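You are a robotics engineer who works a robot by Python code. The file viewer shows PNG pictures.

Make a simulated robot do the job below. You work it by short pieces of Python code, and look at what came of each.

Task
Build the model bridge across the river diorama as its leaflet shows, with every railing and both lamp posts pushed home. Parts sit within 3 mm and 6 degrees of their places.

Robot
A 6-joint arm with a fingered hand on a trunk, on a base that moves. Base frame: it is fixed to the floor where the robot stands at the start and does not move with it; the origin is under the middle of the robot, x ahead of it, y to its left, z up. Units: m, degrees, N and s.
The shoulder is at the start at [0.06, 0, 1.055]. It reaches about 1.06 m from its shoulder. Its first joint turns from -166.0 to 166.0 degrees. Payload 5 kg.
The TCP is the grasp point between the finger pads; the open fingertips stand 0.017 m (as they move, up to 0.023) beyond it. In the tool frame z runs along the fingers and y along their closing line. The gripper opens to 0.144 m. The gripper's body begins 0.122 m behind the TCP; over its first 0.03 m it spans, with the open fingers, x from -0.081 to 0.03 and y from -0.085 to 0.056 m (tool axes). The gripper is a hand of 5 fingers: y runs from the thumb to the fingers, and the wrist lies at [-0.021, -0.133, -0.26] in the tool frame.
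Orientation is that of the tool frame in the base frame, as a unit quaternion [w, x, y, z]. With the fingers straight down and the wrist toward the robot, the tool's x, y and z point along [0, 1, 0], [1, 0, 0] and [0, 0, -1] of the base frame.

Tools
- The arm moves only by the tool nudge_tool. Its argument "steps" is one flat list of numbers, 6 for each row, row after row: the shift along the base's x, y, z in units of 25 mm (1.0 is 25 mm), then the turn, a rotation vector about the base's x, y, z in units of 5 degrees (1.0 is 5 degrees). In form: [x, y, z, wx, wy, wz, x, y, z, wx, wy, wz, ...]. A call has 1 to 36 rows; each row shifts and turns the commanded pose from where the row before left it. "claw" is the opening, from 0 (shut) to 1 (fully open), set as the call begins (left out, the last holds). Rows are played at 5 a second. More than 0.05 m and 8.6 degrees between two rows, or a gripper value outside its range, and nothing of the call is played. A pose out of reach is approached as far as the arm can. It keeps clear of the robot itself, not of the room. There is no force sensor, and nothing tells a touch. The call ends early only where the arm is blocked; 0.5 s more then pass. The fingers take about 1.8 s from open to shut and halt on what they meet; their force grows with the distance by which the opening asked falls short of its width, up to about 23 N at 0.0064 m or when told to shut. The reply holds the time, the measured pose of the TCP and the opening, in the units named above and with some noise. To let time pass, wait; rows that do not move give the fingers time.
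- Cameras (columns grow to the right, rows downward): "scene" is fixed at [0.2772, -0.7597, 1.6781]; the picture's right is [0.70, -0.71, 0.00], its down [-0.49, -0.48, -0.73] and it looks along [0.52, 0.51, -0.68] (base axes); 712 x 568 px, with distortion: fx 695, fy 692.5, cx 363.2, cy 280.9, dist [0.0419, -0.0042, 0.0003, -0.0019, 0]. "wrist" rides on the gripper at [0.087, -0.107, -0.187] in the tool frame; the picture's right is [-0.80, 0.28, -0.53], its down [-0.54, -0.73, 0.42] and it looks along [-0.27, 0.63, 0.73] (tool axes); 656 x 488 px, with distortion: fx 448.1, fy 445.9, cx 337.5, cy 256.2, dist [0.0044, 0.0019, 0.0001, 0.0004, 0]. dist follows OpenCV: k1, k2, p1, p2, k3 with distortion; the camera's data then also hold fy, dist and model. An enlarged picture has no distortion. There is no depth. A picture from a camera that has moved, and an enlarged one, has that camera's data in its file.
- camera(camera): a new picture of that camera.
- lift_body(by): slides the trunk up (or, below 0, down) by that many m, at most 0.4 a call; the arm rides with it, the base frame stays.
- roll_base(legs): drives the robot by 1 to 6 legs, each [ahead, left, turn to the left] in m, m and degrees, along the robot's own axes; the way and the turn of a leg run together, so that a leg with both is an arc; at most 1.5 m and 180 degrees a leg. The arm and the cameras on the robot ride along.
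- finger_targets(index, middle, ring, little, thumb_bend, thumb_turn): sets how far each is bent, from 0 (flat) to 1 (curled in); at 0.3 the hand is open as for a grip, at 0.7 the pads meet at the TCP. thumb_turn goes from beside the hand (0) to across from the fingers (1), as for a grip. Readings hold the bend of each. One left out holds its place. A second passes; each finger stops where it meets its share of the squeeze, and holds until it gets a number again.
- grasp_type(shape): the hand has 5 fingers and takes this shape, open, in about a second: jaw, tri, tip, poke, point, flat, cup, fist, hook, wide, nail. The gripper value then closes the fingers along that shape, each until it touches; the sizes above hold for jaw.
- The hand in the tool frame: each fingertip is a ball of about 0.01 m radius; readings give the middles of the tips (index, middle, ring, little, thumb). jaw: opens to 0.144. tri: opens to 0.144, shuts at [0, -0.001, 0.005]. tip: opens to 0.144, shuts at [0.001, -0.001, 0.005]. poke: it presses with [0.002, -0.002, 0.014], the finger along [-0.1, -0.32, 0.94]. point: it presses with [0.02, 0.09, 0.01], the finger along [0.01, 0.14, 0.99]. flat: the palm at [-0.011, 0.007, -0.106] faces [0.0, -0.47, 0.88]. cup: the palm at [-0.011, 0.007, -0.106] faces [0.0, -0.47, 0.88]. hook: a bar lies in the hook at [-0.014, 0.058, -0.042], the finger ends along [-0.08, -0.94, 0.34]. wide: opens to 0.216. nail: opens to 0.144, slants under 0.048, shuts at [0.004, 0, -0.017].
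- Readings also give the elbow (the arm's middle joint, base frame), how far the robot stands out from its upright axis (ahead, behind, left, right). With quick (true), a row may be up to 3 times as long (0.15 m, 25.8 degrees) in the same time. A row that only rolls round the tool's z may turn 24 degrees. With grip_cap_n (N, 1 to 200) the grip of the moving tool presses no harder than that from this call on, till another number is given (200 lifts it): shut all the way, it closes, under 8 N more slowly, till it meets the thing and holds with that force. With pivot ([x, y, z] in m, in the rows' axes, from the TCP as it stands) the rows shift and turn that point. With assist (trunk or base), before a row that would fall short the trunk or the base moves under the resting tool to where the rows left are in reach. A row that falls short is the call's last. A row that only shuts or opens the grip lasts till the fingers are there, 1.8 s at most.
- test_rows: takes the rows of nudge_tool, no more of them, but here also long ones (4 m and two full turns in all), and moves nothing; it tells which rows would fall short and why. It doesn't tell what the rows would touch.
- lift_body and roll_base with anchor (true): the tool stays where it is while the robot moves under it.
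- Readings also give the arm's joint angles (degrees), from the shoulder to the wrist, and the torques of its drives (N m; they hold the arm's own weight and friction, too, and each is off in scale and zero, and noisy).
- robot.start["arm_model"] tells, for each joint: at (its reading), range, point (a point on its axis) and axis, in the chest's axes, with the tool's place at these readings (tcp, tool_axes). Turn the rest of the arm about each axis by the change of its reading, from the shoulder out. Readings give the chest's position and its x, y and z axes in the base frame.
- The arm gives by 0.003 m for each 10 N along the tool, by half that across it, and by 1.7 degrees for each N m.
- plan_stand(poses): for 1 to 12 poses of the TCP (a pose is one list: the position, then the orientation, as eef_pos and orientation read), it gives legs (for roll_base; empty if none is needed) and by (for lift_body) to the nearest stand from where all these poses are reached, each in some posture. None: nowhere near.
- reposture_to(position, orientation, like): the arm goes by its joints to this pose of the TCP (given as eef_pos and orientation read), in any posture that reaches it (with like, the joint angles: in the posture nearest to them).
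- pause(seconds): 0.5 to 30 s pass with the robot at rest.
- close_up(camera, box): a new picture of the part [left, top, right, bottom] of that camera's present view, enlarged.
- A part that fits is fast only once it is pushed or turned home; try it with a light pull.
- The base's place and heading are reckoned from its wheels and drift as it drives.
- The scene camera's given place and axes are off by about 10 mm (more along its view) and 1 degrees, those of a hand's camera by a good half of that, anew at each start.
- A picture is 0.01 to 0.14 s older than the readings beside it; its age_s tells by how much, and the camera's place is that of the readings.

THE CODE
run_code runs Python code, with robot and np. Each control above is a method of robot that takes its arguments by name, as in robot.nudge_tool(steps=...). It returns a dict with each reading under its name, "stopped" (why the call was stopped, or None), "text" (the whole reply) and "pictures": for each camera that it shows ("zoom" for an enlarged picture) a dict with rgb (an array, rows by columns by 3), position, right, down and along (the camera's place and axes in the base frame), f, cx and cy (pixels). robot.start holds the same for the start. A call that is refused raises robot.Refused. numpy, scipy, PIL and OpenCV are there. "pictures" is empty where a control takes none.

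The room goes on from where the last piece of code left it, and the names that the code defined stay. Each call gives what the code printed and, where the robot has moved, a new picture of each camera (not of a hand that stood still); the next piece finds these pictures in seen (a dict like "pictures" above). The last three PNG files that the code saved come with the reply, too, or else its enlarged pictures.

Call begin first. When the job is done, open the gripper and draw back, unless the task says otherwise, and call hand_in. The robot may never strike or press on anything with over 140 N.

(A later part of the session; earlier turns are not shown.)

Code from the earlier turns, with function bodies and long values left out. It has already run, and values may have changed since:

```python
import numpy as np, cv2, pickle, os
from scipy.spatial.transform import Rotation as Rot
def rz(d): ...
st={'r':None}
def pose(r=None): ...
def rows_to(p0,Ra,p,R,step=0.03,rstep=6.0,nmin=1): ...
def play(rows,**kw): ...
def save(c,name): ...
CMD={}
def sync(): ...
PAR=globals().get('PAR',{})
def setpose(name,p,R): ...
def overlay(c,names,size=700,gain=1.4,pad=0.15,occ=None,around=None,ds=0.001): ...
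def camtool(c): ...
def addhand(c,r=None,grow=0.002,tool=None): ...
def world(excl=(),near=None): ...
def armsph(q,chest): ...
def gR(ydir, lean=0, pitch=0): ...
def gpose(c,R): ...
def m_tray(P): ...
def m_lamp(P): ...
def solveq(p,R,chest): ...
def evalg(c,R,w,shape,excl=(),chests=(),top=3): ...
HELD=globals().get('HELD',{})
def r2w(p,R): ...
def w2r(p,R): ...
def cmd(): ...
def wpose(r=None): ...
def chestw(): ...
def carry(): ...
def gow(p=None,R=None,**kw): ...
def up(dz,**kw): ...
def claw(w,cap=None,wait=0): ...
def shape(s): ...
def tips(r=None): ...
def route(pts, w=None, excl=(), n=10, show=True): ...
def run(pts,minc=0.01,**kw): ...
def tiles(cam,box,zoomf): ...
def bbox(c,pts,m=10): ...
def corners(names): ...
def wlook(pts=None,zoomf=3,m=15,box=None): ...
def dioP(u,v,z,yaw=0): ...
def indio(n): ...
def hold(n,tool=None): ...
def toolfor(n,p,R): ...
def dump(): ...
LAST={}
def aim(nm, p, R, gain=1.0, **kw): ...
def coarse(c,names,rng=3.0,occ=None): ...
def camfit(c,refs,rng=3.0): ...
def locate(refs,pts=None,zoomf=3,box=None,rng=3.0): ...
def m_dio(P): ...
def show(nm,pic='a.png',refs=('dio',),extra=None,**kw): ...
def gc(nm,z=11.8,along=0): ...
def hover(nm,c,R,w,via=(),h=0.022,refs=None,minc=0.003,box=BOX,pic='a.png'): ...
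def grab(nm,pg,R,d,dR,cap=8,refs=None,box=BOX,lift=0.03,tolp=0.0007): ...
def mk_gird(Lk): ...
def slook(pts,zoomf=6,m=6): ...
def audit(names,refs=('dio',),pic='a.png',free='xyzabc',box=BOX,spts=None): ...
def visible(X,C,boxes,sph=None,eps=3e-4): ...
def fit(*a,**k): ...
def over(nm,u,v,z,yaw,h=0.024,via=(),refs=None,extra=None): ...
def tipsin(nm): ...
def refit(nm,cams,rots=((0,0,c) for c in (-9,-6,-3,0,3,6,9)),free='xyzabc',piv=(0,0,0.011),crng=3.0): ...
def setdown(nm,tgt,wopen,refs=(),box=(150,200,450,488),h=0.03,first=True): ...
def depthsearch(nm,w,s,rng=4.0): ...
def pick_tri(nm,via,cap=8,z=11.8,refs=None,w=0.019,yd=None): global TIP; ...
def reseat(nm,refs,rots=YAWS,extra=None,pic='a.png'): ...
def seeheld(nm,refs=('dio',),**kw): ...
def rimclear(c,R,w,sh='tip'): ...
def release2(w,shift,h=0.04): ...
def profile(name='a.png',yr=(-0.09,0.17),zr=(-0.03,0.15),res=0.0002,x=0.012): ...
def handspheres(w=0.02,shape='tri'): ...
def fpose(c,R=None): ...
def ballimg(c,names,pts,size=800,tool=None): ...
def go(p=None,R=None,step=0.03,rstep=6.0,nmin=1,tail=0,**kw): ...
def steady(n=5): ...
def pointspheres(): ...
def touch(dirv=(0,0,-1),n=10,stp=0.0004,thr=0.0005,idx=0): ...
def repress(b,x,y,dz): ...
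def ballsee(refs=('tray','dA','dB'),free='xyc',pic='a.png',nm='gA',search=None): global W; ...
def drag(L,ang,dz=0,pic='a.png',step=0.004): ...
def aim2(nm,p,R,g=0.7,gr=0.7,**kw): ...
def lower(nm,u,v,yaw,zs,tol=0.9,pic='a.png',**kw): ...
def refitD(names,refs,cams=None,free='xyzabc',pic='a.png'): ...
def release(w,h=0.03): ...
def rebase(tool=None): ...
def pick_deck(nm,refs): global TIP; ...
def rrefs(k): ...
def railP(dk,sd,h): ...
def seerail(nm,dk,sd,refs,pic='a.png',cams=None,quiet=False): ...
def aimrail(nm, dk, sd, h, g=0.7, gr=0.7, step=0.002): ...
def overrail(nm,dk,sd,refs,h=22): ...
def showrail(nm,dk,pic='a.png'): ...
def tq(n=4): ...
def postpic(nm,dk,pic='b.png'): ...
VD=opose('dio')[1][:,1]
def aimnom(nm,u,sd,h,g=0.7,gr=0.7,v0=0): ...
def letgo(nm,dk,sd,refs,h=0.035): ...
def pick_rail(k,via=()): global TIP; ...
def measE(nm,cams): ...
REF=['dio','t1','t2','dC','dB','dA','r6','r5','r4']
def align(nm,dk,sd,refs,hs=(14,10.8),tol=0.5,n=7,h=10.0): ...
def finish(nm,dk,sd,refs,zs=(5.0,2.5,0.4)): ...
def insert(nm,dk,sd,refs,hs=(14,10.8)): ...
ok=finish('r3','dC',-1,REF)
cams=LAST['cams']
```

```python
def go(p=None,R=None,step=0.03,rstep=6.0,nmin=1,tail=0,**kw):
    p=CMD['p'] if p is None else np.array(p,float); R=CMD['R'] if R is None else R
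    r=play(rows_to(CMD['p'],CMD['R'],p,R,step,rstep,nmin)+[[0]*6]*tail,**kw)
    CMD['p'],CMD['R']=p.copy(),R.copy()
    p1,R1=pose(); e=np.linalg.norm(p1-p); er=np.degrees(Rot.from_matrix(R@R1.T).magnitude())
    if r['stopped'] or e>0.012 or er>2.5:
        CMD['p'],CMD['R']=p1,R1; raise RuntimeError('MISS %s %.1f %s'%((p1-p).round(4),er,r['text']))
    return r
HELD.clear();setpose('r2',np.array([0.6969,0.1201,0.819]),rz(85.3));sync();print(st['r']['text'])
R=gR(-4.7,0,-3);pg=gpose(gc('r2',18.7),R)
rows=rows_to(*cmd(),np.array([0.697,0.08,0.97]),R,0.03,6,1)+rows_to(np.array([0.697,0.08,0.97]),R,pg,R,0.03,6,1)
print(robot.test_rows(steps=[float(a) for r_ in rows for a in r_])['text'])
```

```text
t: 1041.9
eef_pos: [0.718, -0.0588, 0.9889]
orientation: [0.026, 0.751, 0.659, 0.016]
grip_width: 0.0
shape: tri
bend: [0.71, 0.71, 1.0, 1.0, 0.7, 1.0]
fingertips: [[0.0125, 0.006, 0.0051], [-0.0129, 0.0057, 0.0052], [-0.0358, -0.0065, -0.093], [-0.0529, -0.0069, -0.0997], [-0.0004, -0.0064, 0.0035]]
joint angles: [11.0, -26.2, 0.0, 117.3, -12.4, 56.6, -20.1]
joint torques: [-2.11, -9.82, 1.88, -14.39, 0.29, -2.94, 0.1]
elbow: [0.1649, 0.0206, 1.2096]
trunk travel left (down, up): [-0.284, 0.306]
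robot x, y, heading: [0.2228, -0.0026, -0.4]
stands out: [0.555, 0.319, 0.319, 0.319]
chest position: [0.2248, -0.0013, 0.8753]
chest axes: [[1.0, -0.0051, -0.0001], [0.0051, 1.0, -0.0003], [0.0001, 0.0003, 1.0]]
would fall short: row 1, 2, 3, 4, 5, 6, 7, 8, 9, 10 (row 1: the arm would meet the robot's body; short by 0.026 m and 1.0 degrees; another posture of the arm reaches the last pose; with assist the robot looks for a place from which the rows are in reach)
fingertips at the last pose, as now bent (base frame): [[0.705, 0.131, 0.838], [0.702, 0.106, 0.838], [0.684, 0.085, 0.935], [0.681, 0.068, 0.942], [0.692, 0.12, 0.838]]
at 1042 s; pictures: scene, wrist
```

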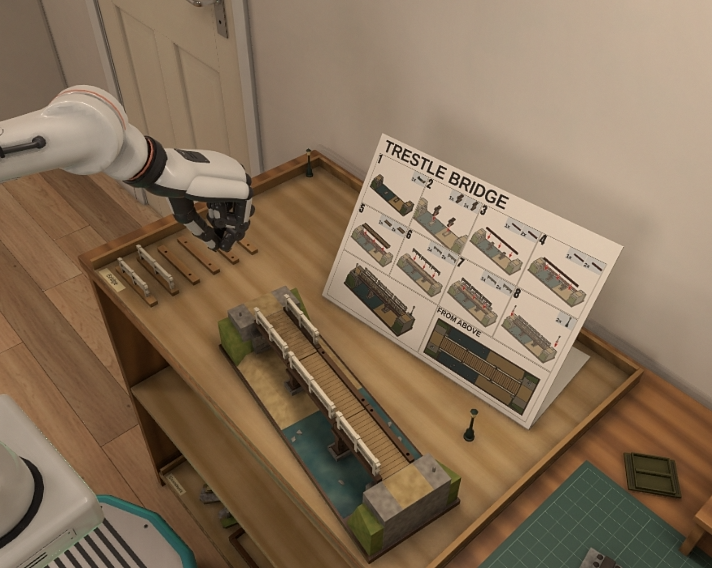

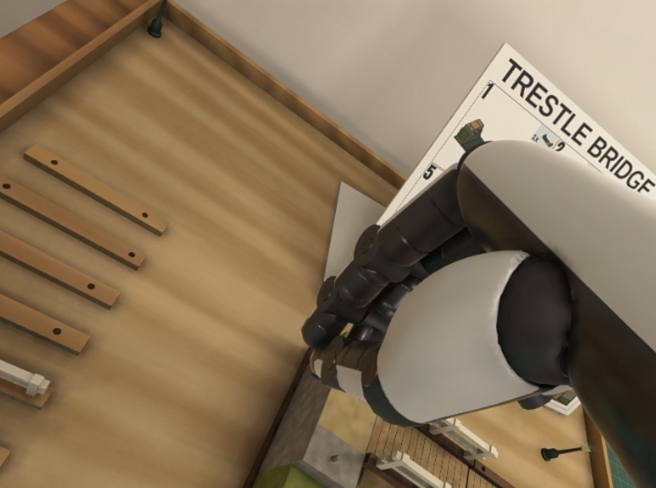

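```python
gow(np.array([0.78,-0.04,1.0]))
r=robot.roll_base(legs=[[-0.11,0,0]]);st['r']=r;print(r['stopped'],r['eef_pos'],r['chest position'],r['robot x, y, heading']);sync()
claw(0.013,cap=10,wait=2)
run([(np.array([0.72,0.09,0.95]),gR(-4.7,0,-3))],0.02)
W=wlook(None,2.6,box=(0,100,420,488));rf=['r2','r1','h1','h2','h3','h4','h5','h6','tray'];camfit(W,rf,5.0);i_=fit(rf,[W],[],[0],rngs=(0.6,0.4));tp=camtool(W)
print('seen-read',((tp[0]-W['tool0'][0])*1000).round(1),np.degrees(cv2.Rodrigues(tp[1]@W['tool0'][1].T)[0].ravel()).round(2))
save(overlay(W,rf,900,pad=0.05,around=corners(rf[:-1])),'a.png')
```

```text
None [0.6687, -0.0409, 0.999] [0.1143, -0.0016, 0.8751] [0.1135, -0.0008, -0.4]
[0.72 0.09 0.95] [-12, -7, 106, -28, 50, 11] e0.0 js3 r2:88.3 r1:97.9 dio:106.6
n 1234 median mm 0.043 inl 0.86 
seen-read [ 0.8  1.3 -0.6] [0.02 0.   0.17]
at 1049 s; pictures: scene, wrist, a.png
```

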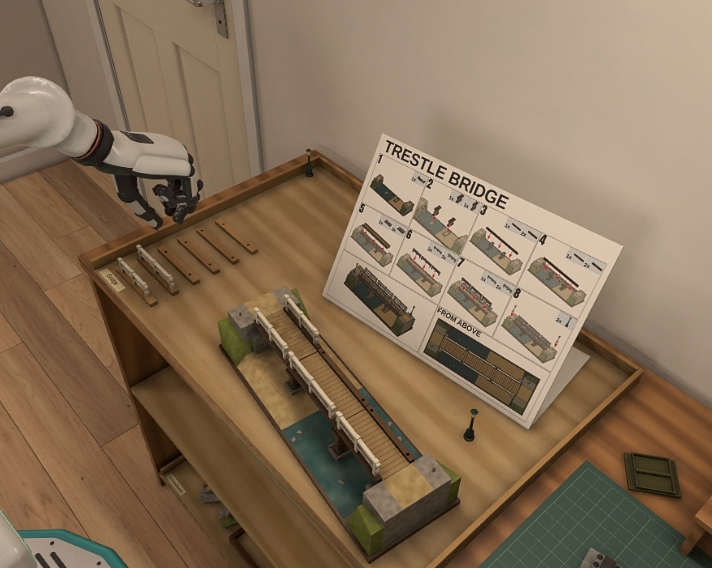

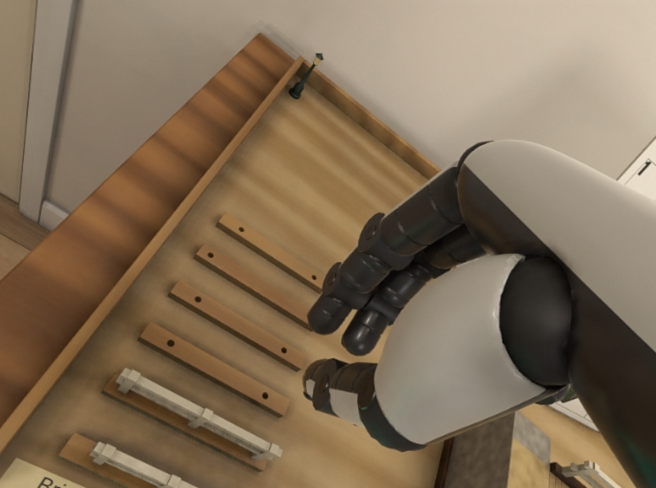

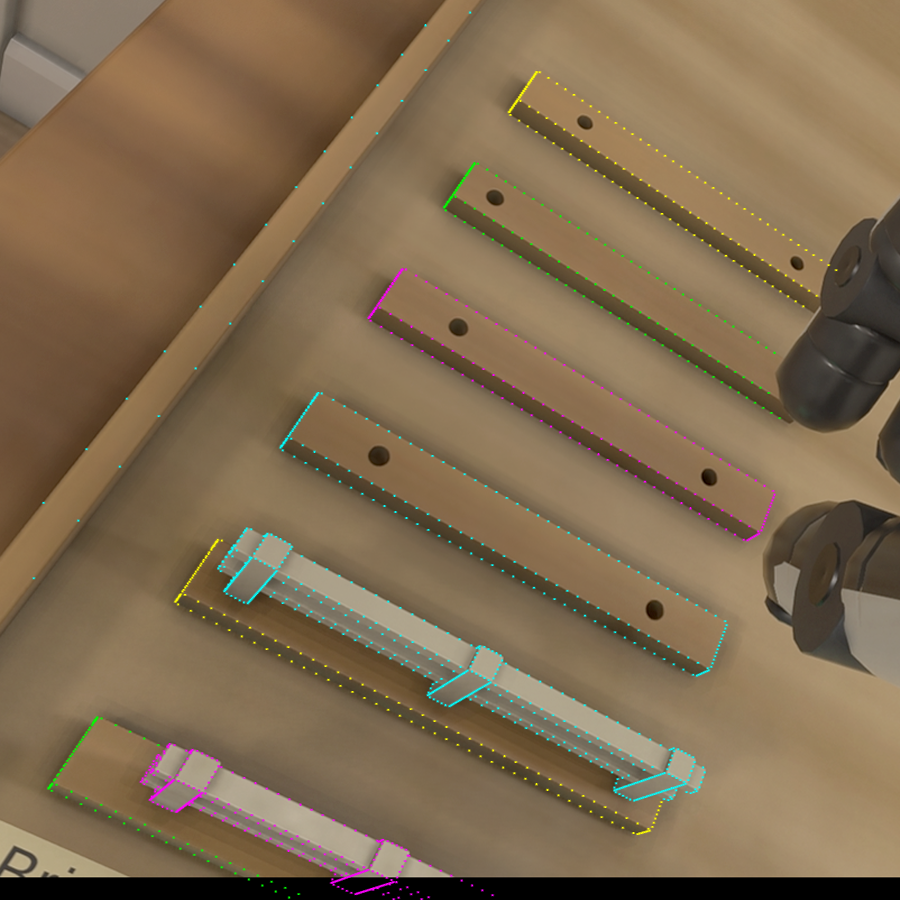

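```python
def run(pts,minc=0.01,**kw):
    wv,e=route(pts)
    assert wv>minc and e<0.001,'route not clear'
    p0,Ra=CMD['p'],CMD['R'];rows=[]
    for p,R in pts:
        p1,R1=w2r(p,R);rows+=rows_to(p0,Ra,p1,R1,0.045,8,1);p0,Ra=p1,R1
    t=robot.test_rows(steps=[float(a) for r_ in rows[:36] for a in r_])['text']
    assert 'would fall short: row' not in t,t
    for p,R in pts: gow(p,R,**kw)
pick_rail(2)
```

```text
[0.72 0.09 0.99] [-12, -7, 101, -29, 56, 7] e0.0 js1 r2:92.3 r1:101.5 h2:120.1
[0.697 0.08  0.97 ] [-11, -11, 108, -28, 53, 8] e0.0 js1 r2:106.9 r1:109.0 h2:136.2
[0.697 0.12  0.913] [-17, -9, 113, -33, 46, 22] e0.0 js1 r2:50.1 r1:53.1 h2:79.0
[0.697 0.12  0.871] [-17, -7, 118, -35, 39, 27] e0.0 js1 r2:11.0 r1:18.4 h2:37.4
loc n825 med0.05 inl0.86 seen-cmd [2.12 1.44 0.39] [ 0.09 -0.02  0.21] read-cmd [2.12 0.27 0.53]
tips [[11.5, 16.5, 6.3], [-12.8, 17.4, 6.2], [0.7, -17.6, 4.0]] w 0.0123
loc n842 med0.06 inl0.88 seen-cmd [1.53 0.91 0.93] [ 0.16 -0.04  0.42] read-cmd [0.38 0.6  1.56]
closed 0.0006 [[12.7, 8.8, 6.9], [-11.9, 9.1, 5.4], [0.0, -11.9, 4.4]]
r2 in dio [431.09  90.5   23.16] [0.97 0.9  9.35] | med0.05 r20:152/167 r21:204/271 h20:75/88 h21:94/115 sd [0.1, 0.1, 0.12, 0.22, 0.15, 0.09] | slip [-0.31 -0.23 -1.07] [ 0.96 -0.94 -1.95] | tool-cmd [1.8 1.3 1. ] w 0.0006
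[[12.4, -10.1, 16.4], [-12.2, -9.5, 17.5], [0.4, 11.1, 17.3]]
at 1061 s; pictures: scene, wrist, a.png
```

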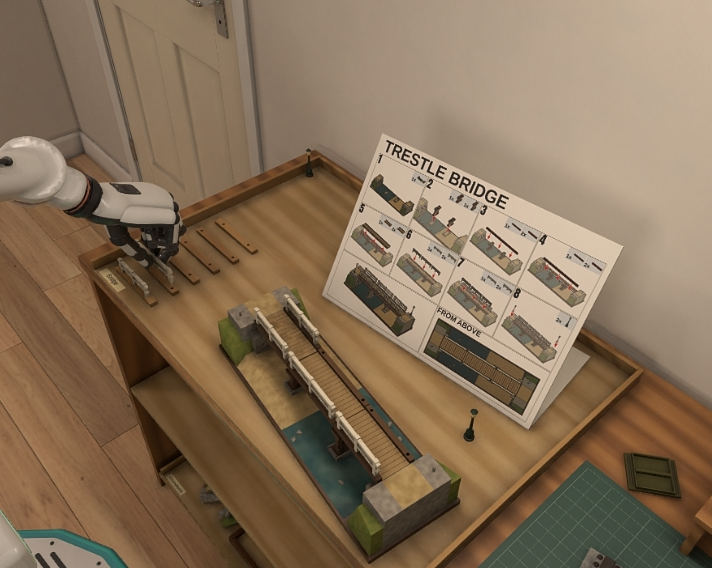

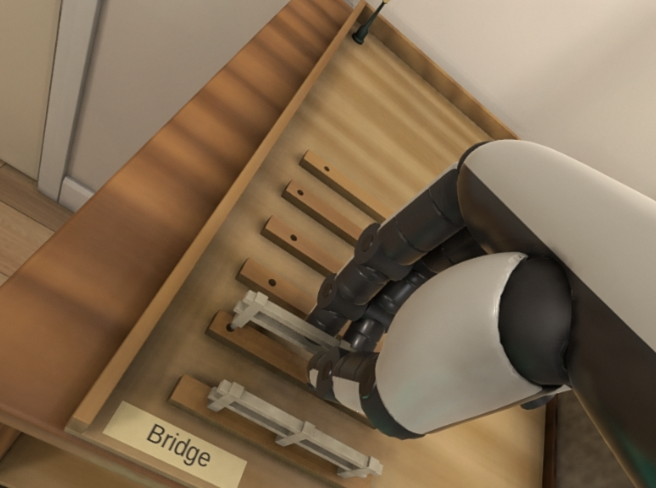

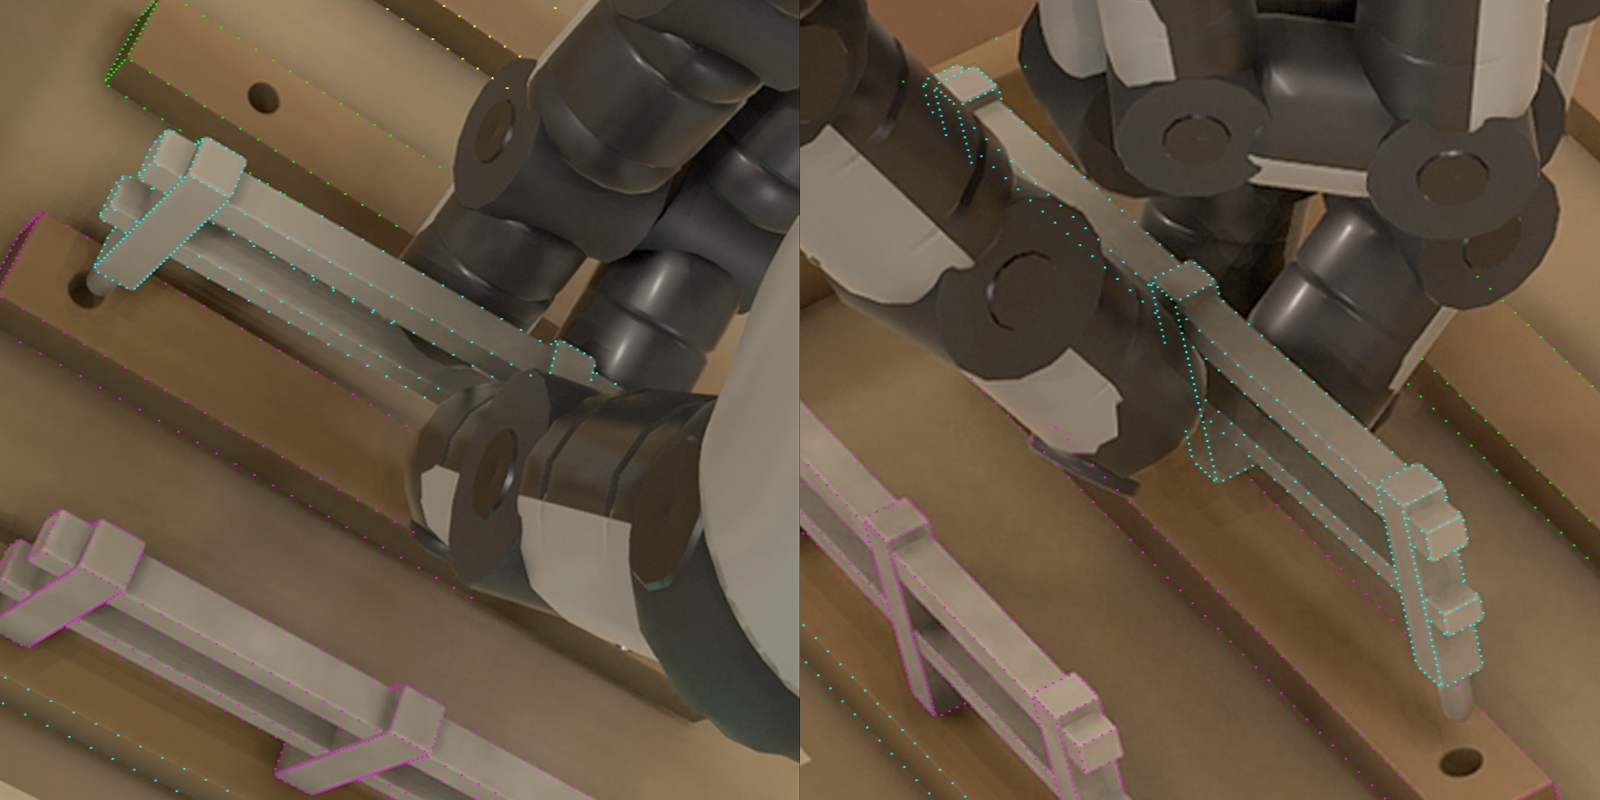

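```python
REF=['dio','t1','t2','dC','dB','dA','r6','r5','r4','r3']
E=overrail('r2','dB',-1,REF)
ok=insert('r2','dB',-1,REF);print(ok,indio('r2'))
```

```text
[0.698 0.12  0.896] [-17, -8, 115, -34, 43, 24] e0.0 js1 r1:17.4 part-h2:17.7 h2:26.1
[0.698 0.07  0.99 ] [-10, -11, 105, -27, 56, 5] e0.0 js2 part-r1:48.5 r1:49.4 part-tray:63.0
[ 0.717 -0.326  0.99 ] [38, 8, 85, 5, 60, -48] e0.0 js6 part-r6:42.4 part-r3:44.3 part-r5:46.4
[ 0.717 -0.326  0.94 ] [38, 8, 91, 10, 52, -50] e0.0 js1 part-r3:9.2 part-dB:21.9 part-dC:23.3
pins(du,dv,h) [[2.0, -1.75, 20.42], [2.0, -0.54, 20.68]] rail ang [ 0.93  0.05 -0.45] | deck [-0.17  0.69 69.82] [ 0.51 -0.1   0.22] | r20:148/173 r21:183/229 dB0:194/208 dB1:225/231 | slip [ 0.34 -0.13  0.95] [0.62 0.02 0.76] | tool-cmd [ 1.9  1.3 -0.6] w 0.0
pins(du,dv,h) [[-1.02, 0.89, 14.0], [-1.02, 0.88, 14.14]] rail ang [-0.09 -0.02  0.24] | deck [-0.18  0.73 69.82] [ 0.57 -0.1   0.24] | r20:156/174 r21:177/226 dB0:190/210 dB1:199/206 | slip [-0.53 -0.05 -0.01] [-0.16  0.07 -0.19] | tool-cmd [ 1.   1.  -0.6] w 0.0
pins(du,dv,h) [[0.07, -0.04, 10.65], [0.07, -0.05, 10.84]] rail ang [-0.11  0.    0.24] | deck [-0.17  0.72 69.81] [ 0.55 -0.1   0.24] | r20:156/166 r21:181/225 dB0:187/202 dB1:197/207 | slip [0.   0.01 0.02] [-0.    0.03 -0.01] | tool-cmd [ 1.1  1.1 -0.6] w 0.0
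pins(du,dv,h) [[0.14, -0.4, 7.45], [0.14, -0.54, 7.47]] rail ang [ 0.11 -0.05  0.27] | deck [-0.21  0.66 70.01] [ 0.46 -0.06  0.2 ] | r20:157/169 r21:169/208 dB0:181/200 dB1:189/201 | slip [ 0.01 -0.03  0.02] [ 0.27  0.03 -0.09] | tool-cmd [ 1.5  1.  -0.1] w 0.0
pins(du,dv,h) [[0.26, -0.18, 5.24], [0.26, -0.28, 5.3]] rail ang [-0.11 -0.    0.27] | deck [-0.2   0.62 69.85] [ 0.48 -0.04  0.22] | r20:157/166 r21:169/223 dB0:164/190 dB1:182/196 | slip [-0.    0.06 -0.  ] [-0.24 -0.03  0.01] | tool-cmd [1.4 1.2 0. ] w 0.0
pins(du,dv,h) [[0.3, 0.11, 2.69], [0.31, -0.32, 1.19]] rail ang [-0.44 -0.96  0.66] | deck [ 0.05  0.82 69.91] [ 0.53 -0.13  0.42] | r20:156/164 r21:167/215 dB0:175/187 dB1:158/174 | slip [0.48 0.1  0.04] [-0.34  1.04 -0.24] | tool-cmd [ 1.   1.2 -0.5] w 0.0
pins(du,dv,h) [[0.82, -0.08, 1.03], [0.83, -0.63, 0.02]] rail ang [-0.01 -0.52  0.89] | deck [-0.01  0.98 70.59] [0.74 0.04 0.6 ] | r20:156/166 r21:174/215 dB0:136/176 dB1:165/176 | slip [-0.02  0.    0.02] [ 0.13 -0.01 -0.27] | tool-cmd [1.2 1.7 0.2] w 0.0
pins(du,dv,h) [[-0.37, -0.1, 0.09], [-0.37, -0.42, 0.52]] rail ang [ 0.13 -0.1   0.9 ] | deck [ 0.31  0.79 70.28] [ 0.87 -0.33  0.72] | r20:159/173 r21:168/217 dB0:165/177 dB1:149/166 | slip [-0.14 -0.03 -0.42] [ 0.23 -0.48 -0.1 ] | tool-cmd [1.5 0.9 1.5] w 0.0
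False (array([  0.21, -25.01,  85.68]), array([ 0.13, -0.1 ,  0.9 ]))
at 1080 s; pictures: scene, wrist, a.png
```

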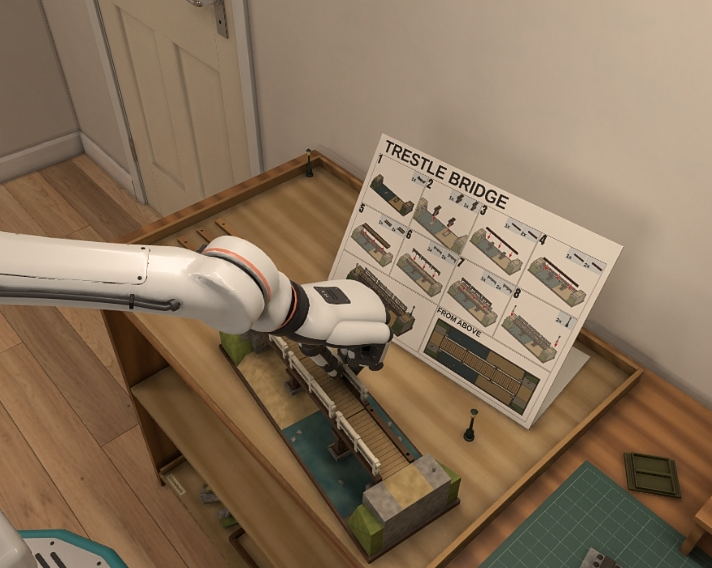

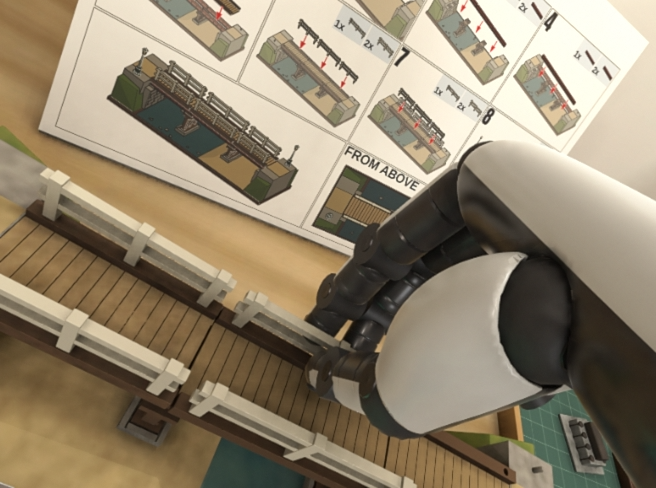

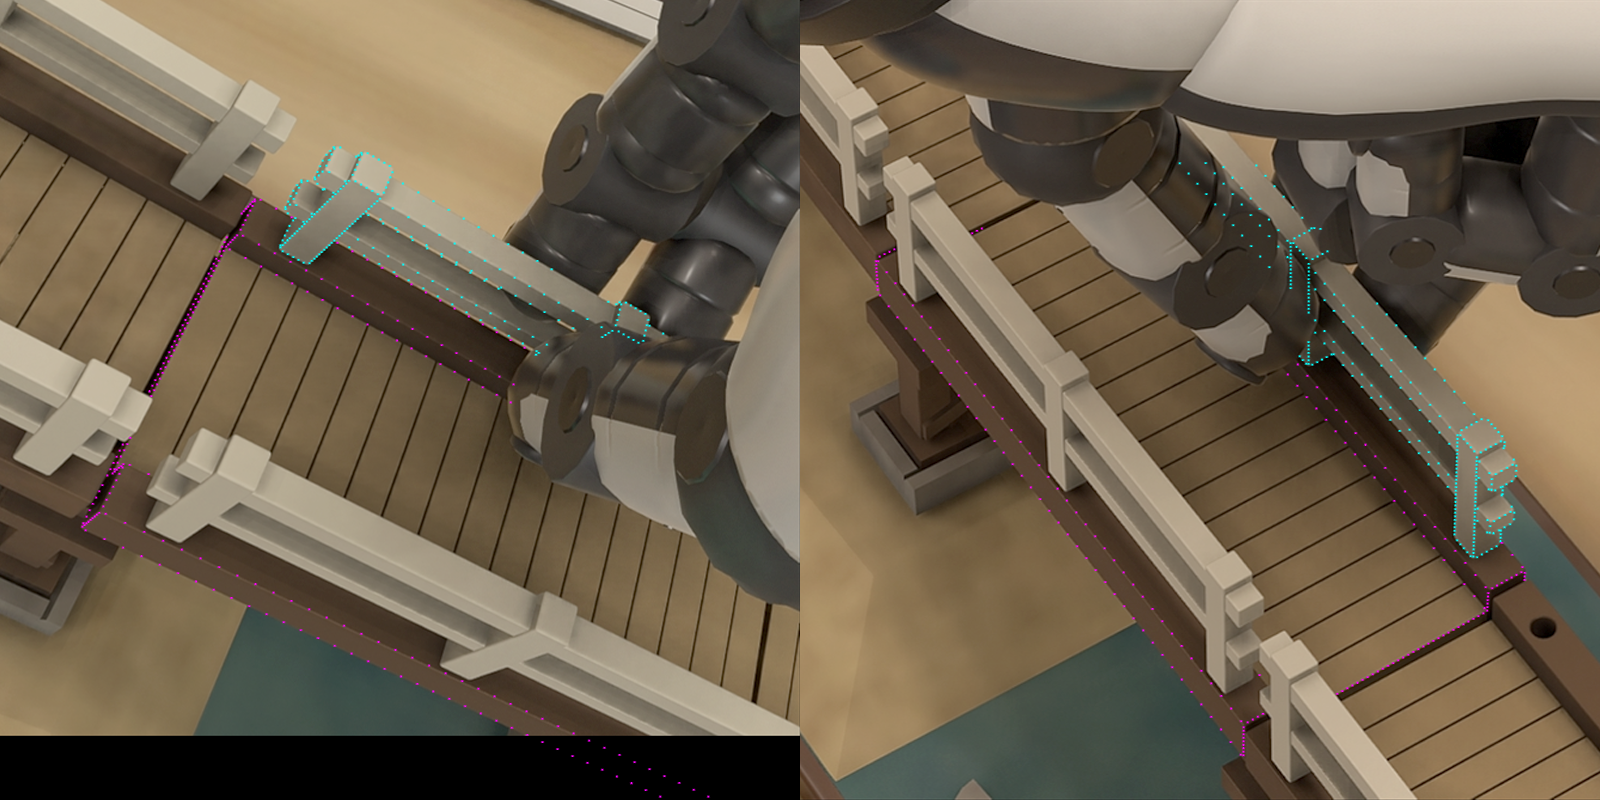

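```python
up(0.0013);E=letgo('r2','dB',-1,REF,h=0.05)
cams=LAST['cams'];setpose('r5',*railP('dB',1,0))
refitD(['dB','r2','r5'],['dio','t1','t2','dC','dA','r6','r3'],cams)
```

```text
pins(du,dv,h) [[-0.13, -0.05, 0.4], [-0.13, -0.15, 0.43]] rail ang [-0.1  -0.06  0.67] | deck [ 0.26  0.72 69.94] [ 0.61 -0.08  0.61] | r20:192/208 r21:220/256 dB0:164/200 dB1:214/222 | slip | tool-cmd [ 1.3  1.4 -0.2] w 0.0116
  dB [ 0.28  0.7  69.93] [ 0.62 -0.06  0.6 ] 0:170/199 1:215/222
  r2 [  0.43 -24.88  85.54] [-0.11 -0.06  0.67] 0:194/209 1:220/256
  r5 [ 0.03 26.12 85.62] [-0.09 -0.08  0.58] 0:203/218 1:284/320
at 1086 s; pictures: scene, wrist, a.png
```

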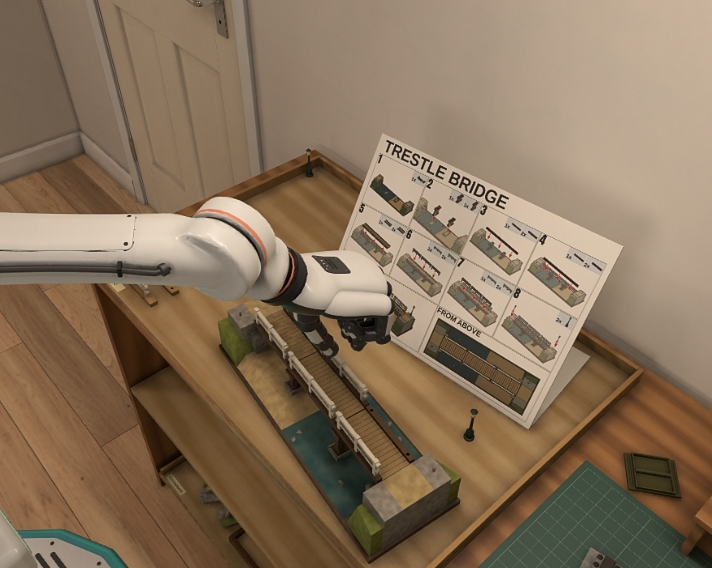

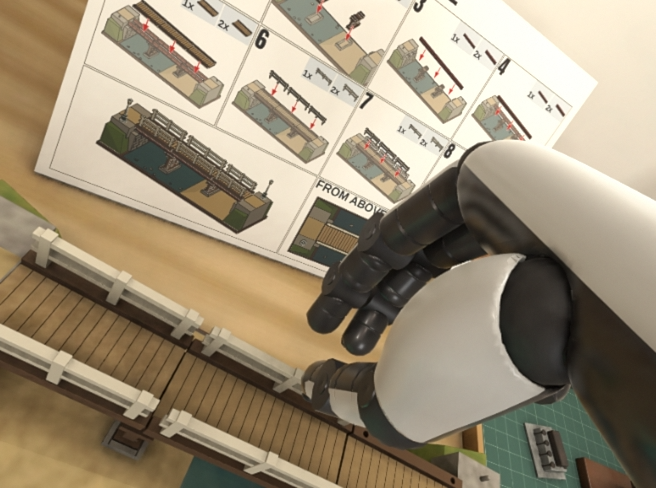

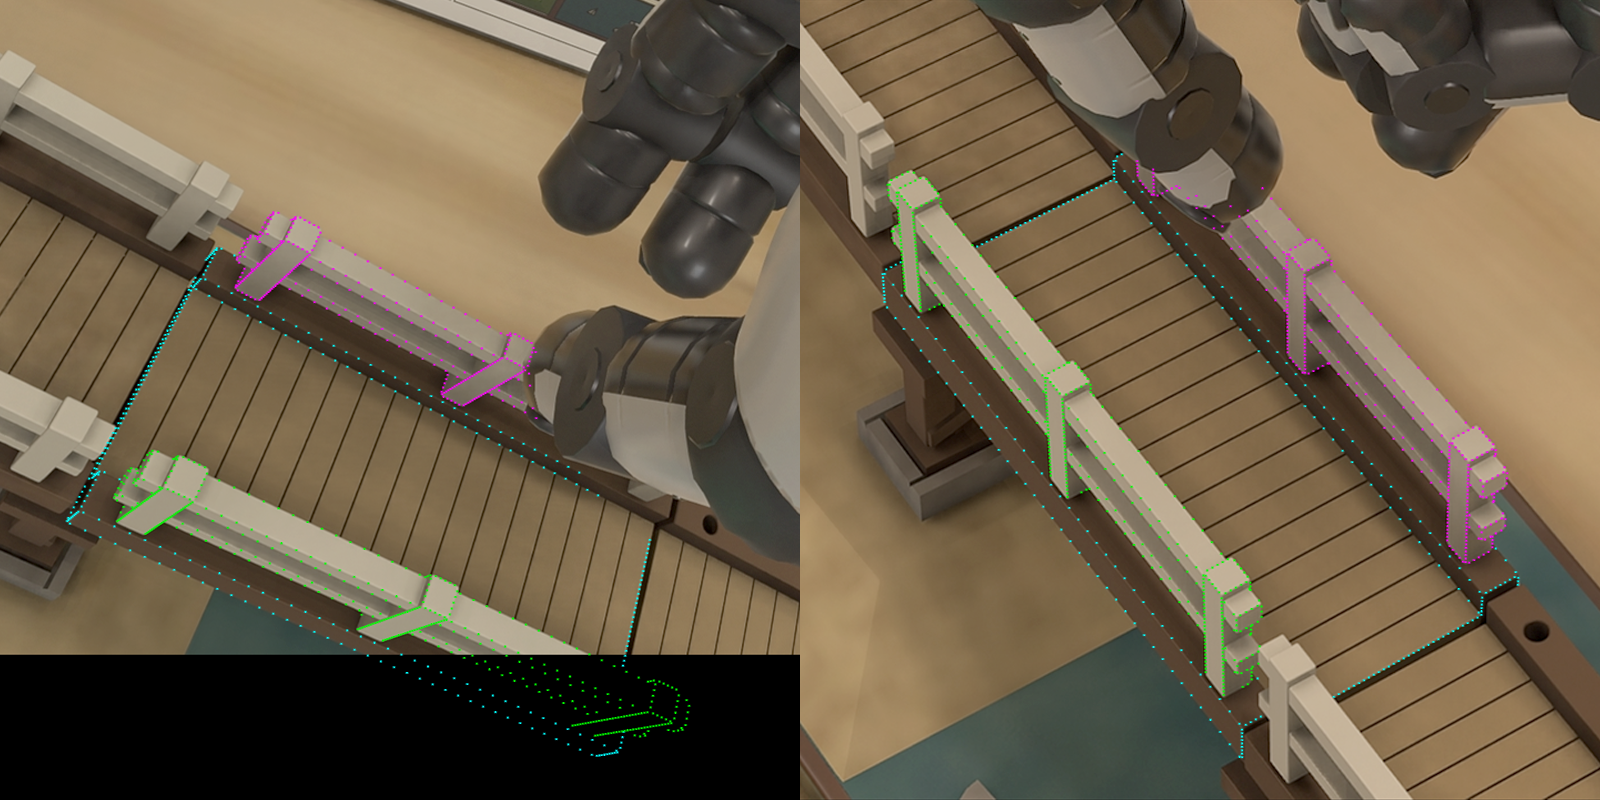

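```python
PAR['dB.a']=0.1
pick_rail(1)
```

```text
[ 0.716 -0.326  0.99 ] [38, 8, 85, 6, 59, -49] e0.0 js0 r2:32.1 r5:40.5 dB:60.6
[0.655 0.084 0.97 ] [-13, -18, 113, -30, 55, 10] e0.0 js8 r6:43.3 r3:48.0 r2:48.1
[0.656 0.124 0.913] [-19, -15, 119, -36, 48, 24] e0.0 js2 r1:50.0 h1:79.0 h2:81.1
[0.656 0.124 0.871] [-19, -14, 124, -37, 41, 30] e0.0 js1 r1:10.8 h1:37.4 h2:40.6
loc n480 med0.07 inl0.86 seen-cmd [0.37 0.51 0.25] [-0.26  0.13 -0.05] read-cmd [-0.88 -0.46  0.38]
tips [[11.8, 17.5, 6.3], [-12.8, 16.6, 5.6], [-0.6, -18.1, 5.2]] w 0.0116
loc n456 med0.06 inl0.91 seen-cmd [0.8  0.61 0.08] [-0.23 -0.06 -0.14] read-cmd [ 0.05 -0.78  0.65]
closed 0.0 [[11.9, 10.2, 5.7], [-13.4, 10.0, 5.5], [-0.5, -11.0, 4.7]]
r1 in dio [424.55 130.76  22.63] [-0.37  1.4   9.03] | med0.07 r10:140/154 r11:195/272 h10:82/90 h11:86/111 sd [0.1, 0.12, 0.15, 0.22, 0.17, 0.11] | slip [-1.06  1.46 -0.06] [-0.59 -1.69 -1.46] | tool-cmd [0.6 0.6 0.5] w 0.0
[[12.2, -10.1, 18.5], [-12.8, -9.9, 18.9], [0.7, 11.2, 19.4]]
at 1100 s; pictures: scene, wrist, a.png
```

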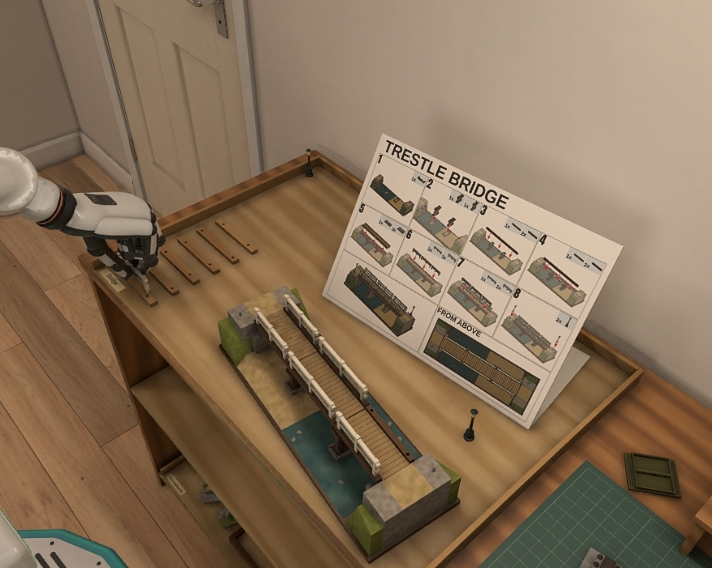

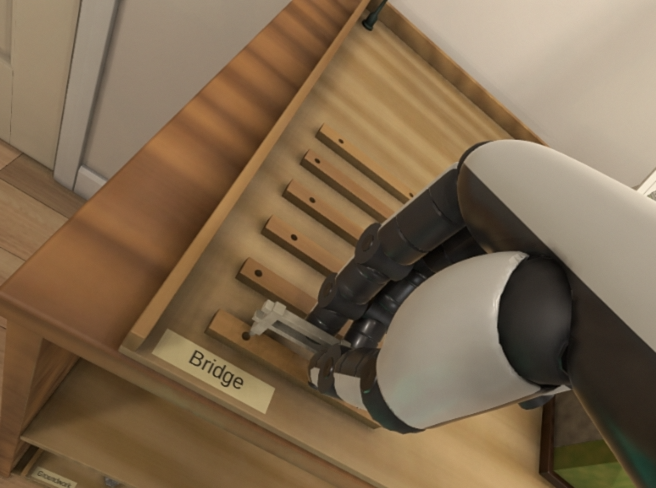

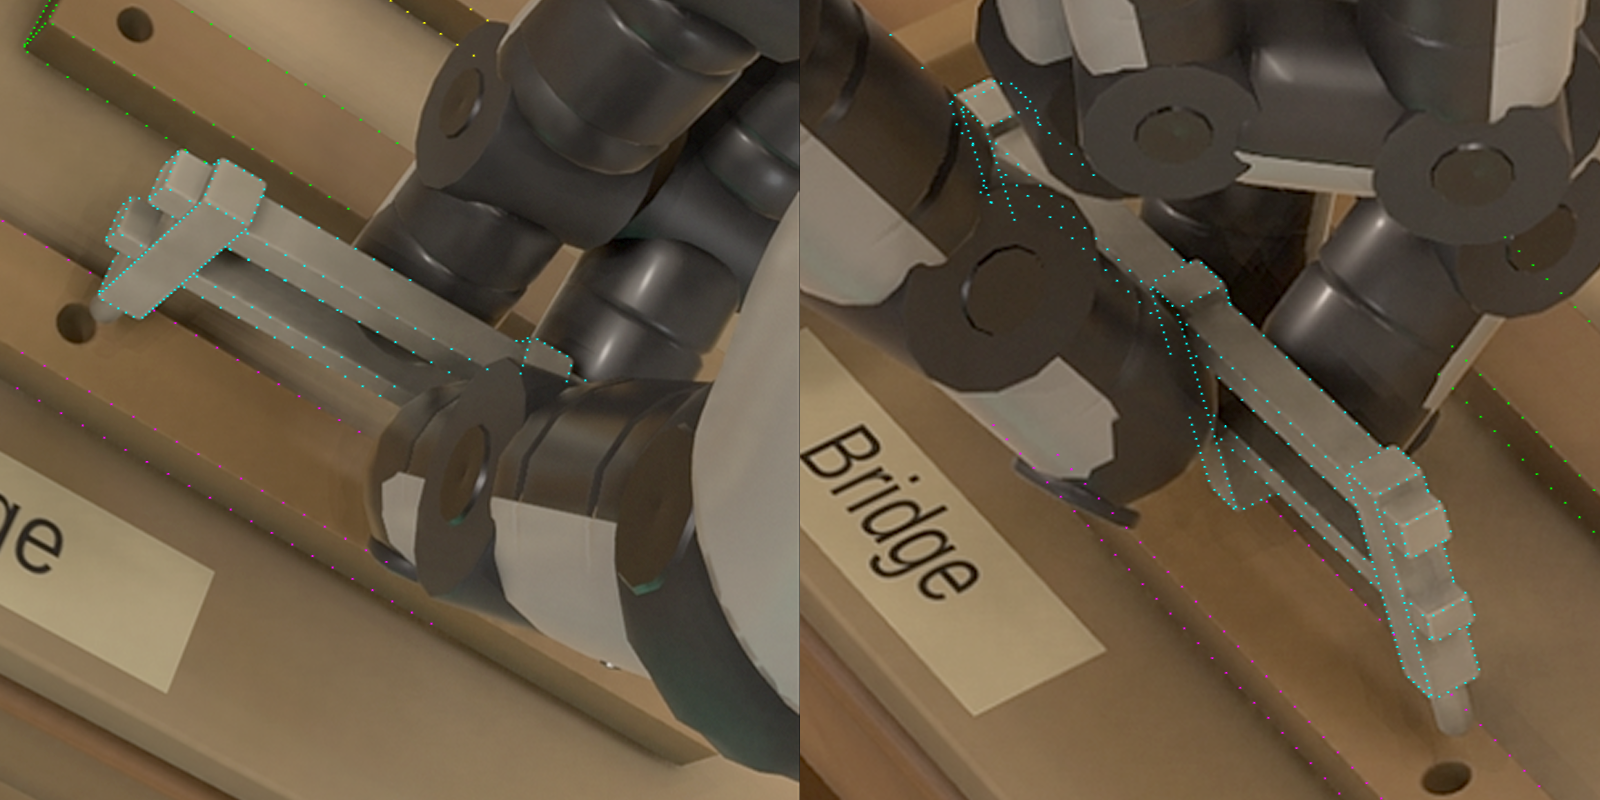

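```python
REF=['dio','t1','t2','dC','dB','dA','r6','r5','r4','r3','r2']
E=overrail('r1','dA',-1,REF)
ok=insert('r1','dA',-1,REF);print(ok,indio('r1'))
```

```text
[0.655 0.124 0.896] [-19, -15, 121, -35, 45, 26] e0.0 js1 part-h1:16.9 part-tray:25.5 h1:26.5
[0.655 0.074 0.99 ] [-11, -18, 111, -28, 57, 5] e0.0 js2 part-h1:62.3 part-h2:69.9 part-tray:70.0
[ 0.692 -0.436  0.99 ] [49, 20, 68, 6, 72, -61] e0.0 js10 part-r6:41.2 part-r5:42.0 part-r2:43.5
[ 0.692 -0.436  0.941] [49, 20, 76, 11, 64, -62] e0.0 js1 part-r2:9.2 part-dA:22.0 part-dB:23.6
pins(du,dv,h) [[1.74, -1.54, 21.31], [1.74, -1.67, 21.46]] rail ang [-0.12  0.05 -0.11] | deck [-113.62    0.55   69.76] [ 0.45 -0.05 -0.2 ] | r10:138/156 r11:171/208 dA0:196/202 dA1:232/243 | slip [-0.08  0.27  0.49] [-0.37 -0.08  0.02] | tool-cmd [ 1.9  1.5 -0.2] w 0.0
pins(du,dv,h) [[-0.51, 0.3, 14.43], [-0.51, 0.12, 14.52]] rail ang [-0.09  0.   -0.09] | deck [-113.59    0.54   69.67] [ 0.49 -0.06 -0.22] | r10:142/160 r11:168/197 dA0:198/206 dA1:209/218 | slip [ 0.01 -0.02 -0.03] [ 0.01 -0.   -0.  ] | tool-cmd [1.6 1.  0.1] w 0.0
pins(du,dv,h) [[0.12, -0.48, 10.79], [0.12, -0.65, 10.89]] rail ang [-0.06  0.03 -0.11] | deck [-113.62    0.55   69.7 ] [ 0.48 -0.04 -0.23] | r10:143/155 r11:171/206 dA0:186/195 dA1:203/216 | slip [-0.01  0.01  0.06] [ 0.03  0.03 -0.  ] | tool-cmd [2.3 1.1 0.1] w 0.0
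pins(du,dv,h) [[0.58, 0.34, 9.75], [0.58, 0.17, 9.87]] rail ang [-0.03  0.04 -0.1 ] | deck [-113.62    0.56   69.7 ] [ 0.51 -0.04 -0.22] | r10:143/158 r11:167/201 dA0:187/194 dA1:201/214 | slip [ 0.   -0.    0.01] [ 0.04 -0.   -0.01] | tool-cmd [ 1.9  1.8 -0. ] w 0.0
pins(du,dv,h) [[-0.88, -0.36, 10.67], [-0.88, 0.18, 10.75]] rail ang [-0.05  0.01 -0.6 ] | deck [-113.61    0.55   69.68] [ 0.51 -0.05 -0.22] | r10:142/156 r11:163/194 dA0:189/198 dA1:203/214 | slip [-0.   -0.01 -0.08] [-0.07 -0.03  0.  ] | tool-cmd [1.9 0.6 0.3] w 0.0
pins(du,dv,h) [[0.49, 0.29, 9.64], [0.49, 0.12, 9.65]] rail ang [ 0.07 -0.04 -0.1 ] | deck [-113.61    0.55   69.68] [ 0.5  -0.04 -0.23] | r10:143/150 r11:165/201 dA0:186/192 dA1:202/214 | slip [-0.    0.02  0.1 ] [ 0.06  0.02 -0.  ] | tool-cmd [1.8 1.5 0. ] w 0.0
pins(du,dv,h) [[0.36, 0.04, 7.05], [0.36, 0.38, 7.48]] rail ang [ 0.01  0.21 -0.44] | deck [-113.5     0.54   69.7 ] [ 0.48 -0.09 -0.21] | r10:148/158 r11:163/203 dA0:180/189 dA1:196/212 | slip [ 0.1  -0.16 -0.07] [-0.07 -0.32  0.36] | tool-cmd [1.9 1.5 0.1] w 0.0
pins(du,dv,h) [[-0.17, 0.09, 6.09], [-0.16, 0.52, 6.71]] rail ang [-0.18  0.18 -0.44] | deck [-113.05    0.2    69.  ] [ 0.25 -0.25 -0.14] | r10:148/165 r11:157/193 dA0:144/189 dA1:184/205 | slip [ 0.19 -0.32 -0.88] [-0.25 -0.02 -0.07] | tool-cmd [1.9 0.9 0.7] w 0.0
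stopped at 5.0
False (array([-113.32,  -24.94,   90.77]), array([-0.18,  0.18, -0.44]))
at 1118 s; pictures: scene, wrist, a.png
```

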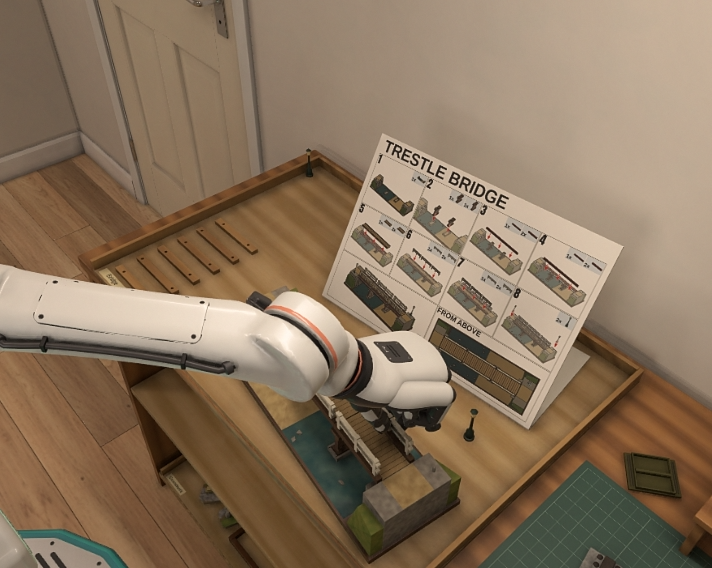

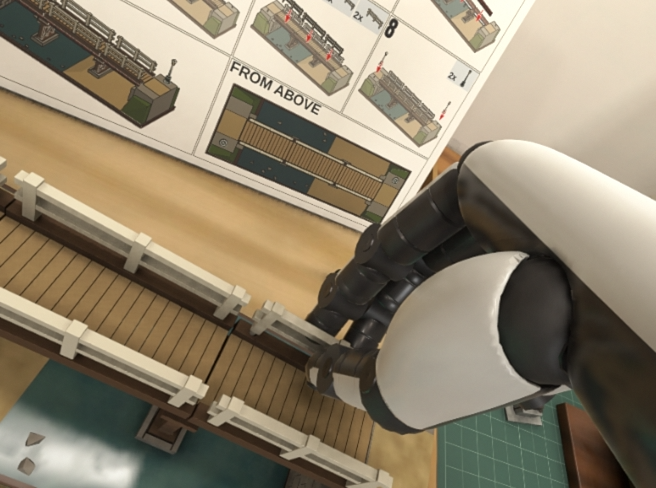

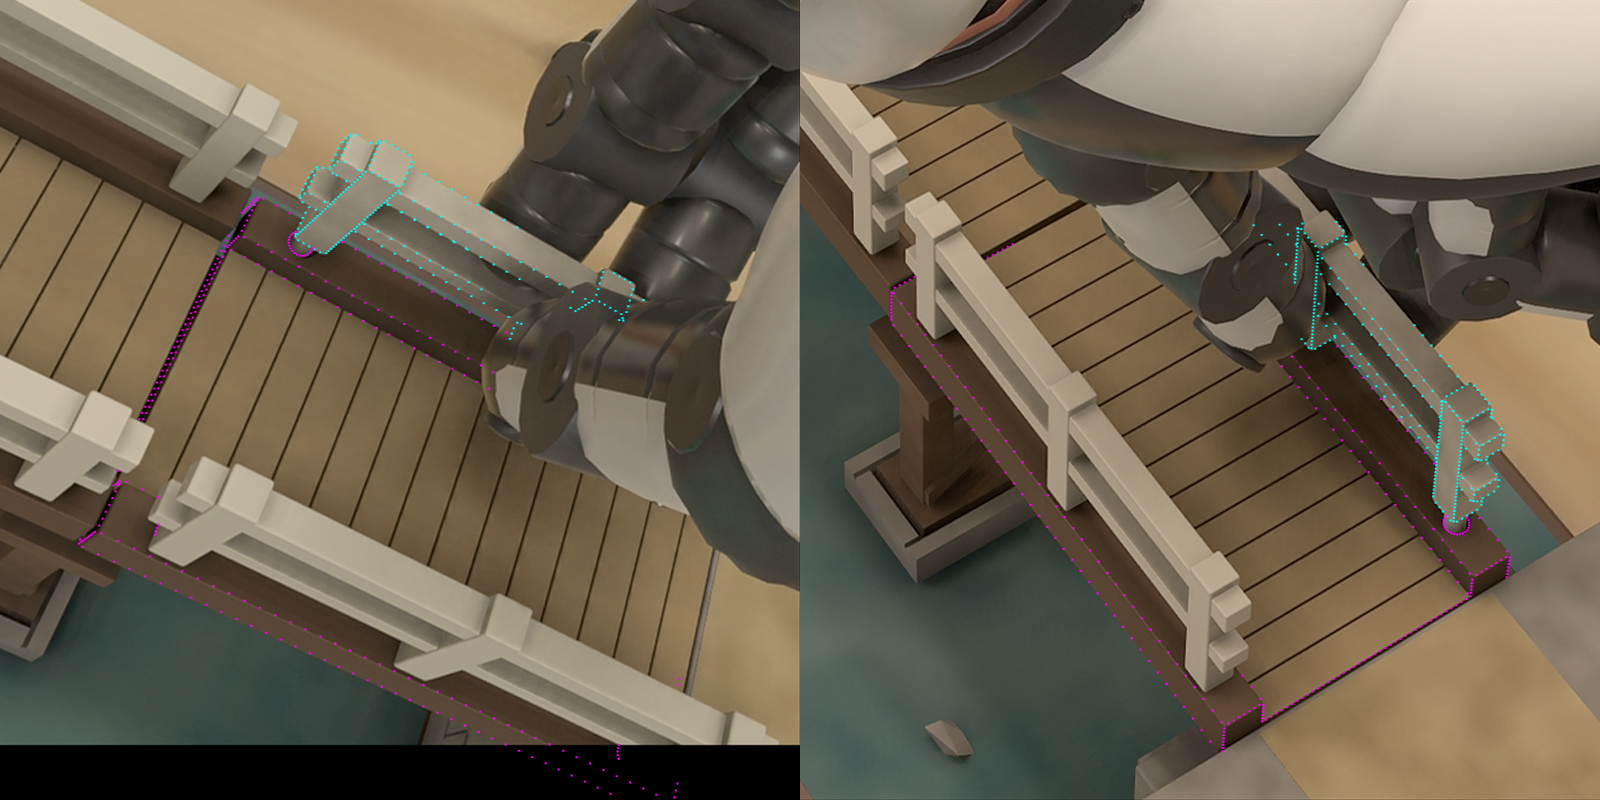

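```python
setpose('dA',*dioP(-113.55,0.5,69.85,-0.22));E=seerail('r1','dA',-1,REF,pic=None)
ok=finish('r1','dA',-1,REF,zs=(2.8,0.5));print(ok,indio('r1'))
```

```text
pins(du,dv,h) [[-0.36, 0.8, 6.63], [-0.36, 0.42, 6.9]] rail ang [-0.18  0.18  0.06] | deck [-113.75    0.73   70.12] [ 0.58 -0.   -0.21] | r10:152/167 r11:153/193 dA0:154/191 dA1:189/205 | slip [ 0.11 -0.64 -1.14] [ 0.05  0.04 -0.49] | tool-cmd [1.8 0.7 0.9] w 0.0
pins(du,dv,h) [[-0.25, 0.09, 1.63], [-0.25, -0.31, 1.98]] rail ang [0.1  0.15 0.1 ] | deck [-113.62    0.56   69.72] [ 0.53 -0.09 -0.19] | r10:142/159 r11:159/194 dA0:171/178 dA1:169/186 | slip [-0.3   0.49  1.3 ] [ 0.29  0.12 -0.07] | tool-cmd [1.9 1.  0.8] w 0.0
pins(du,dv,h) [[-0.3, -0.28, 0.48], [-0.3, -0.07, 0.53]] rail ang [ 0.06 -0.12 -0.35] | deck [-113.57    0.61   69.68] [ 0.6  -0.16 -0.21] | r10:152/163 r11:158/194 dA0:170/178 dA1:164/179 | slip [ 0.06 -0.02 -0.17] [-0.05  0.14 -0.09] | tool-cmd [2.  0.8 0.5] w 0.0
pins(du,dv,h) [[-0.41, -0.38, 0.18], [-0.41, 0.01, 0.6]] rail ang [ 0.28 -0.08 -0.44] | deck [-113.46    0.77   69.79] [ 0.66 -0.37 -0.17] | r10:154/162 r11:158/193 dA0:168/177 dA1:164/179 | slip [-0.04 -0.02 -0.14] [ 0.48 -0.08  0.03] | tool-cmd [2.2 0.8 2.6] w 0.0
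False (array([-114.02,  -24.95,   85.36]), array([ 0.28, -0.08, -0.44]))
at 1123 s; pictures: scene, wrist, a.png
```

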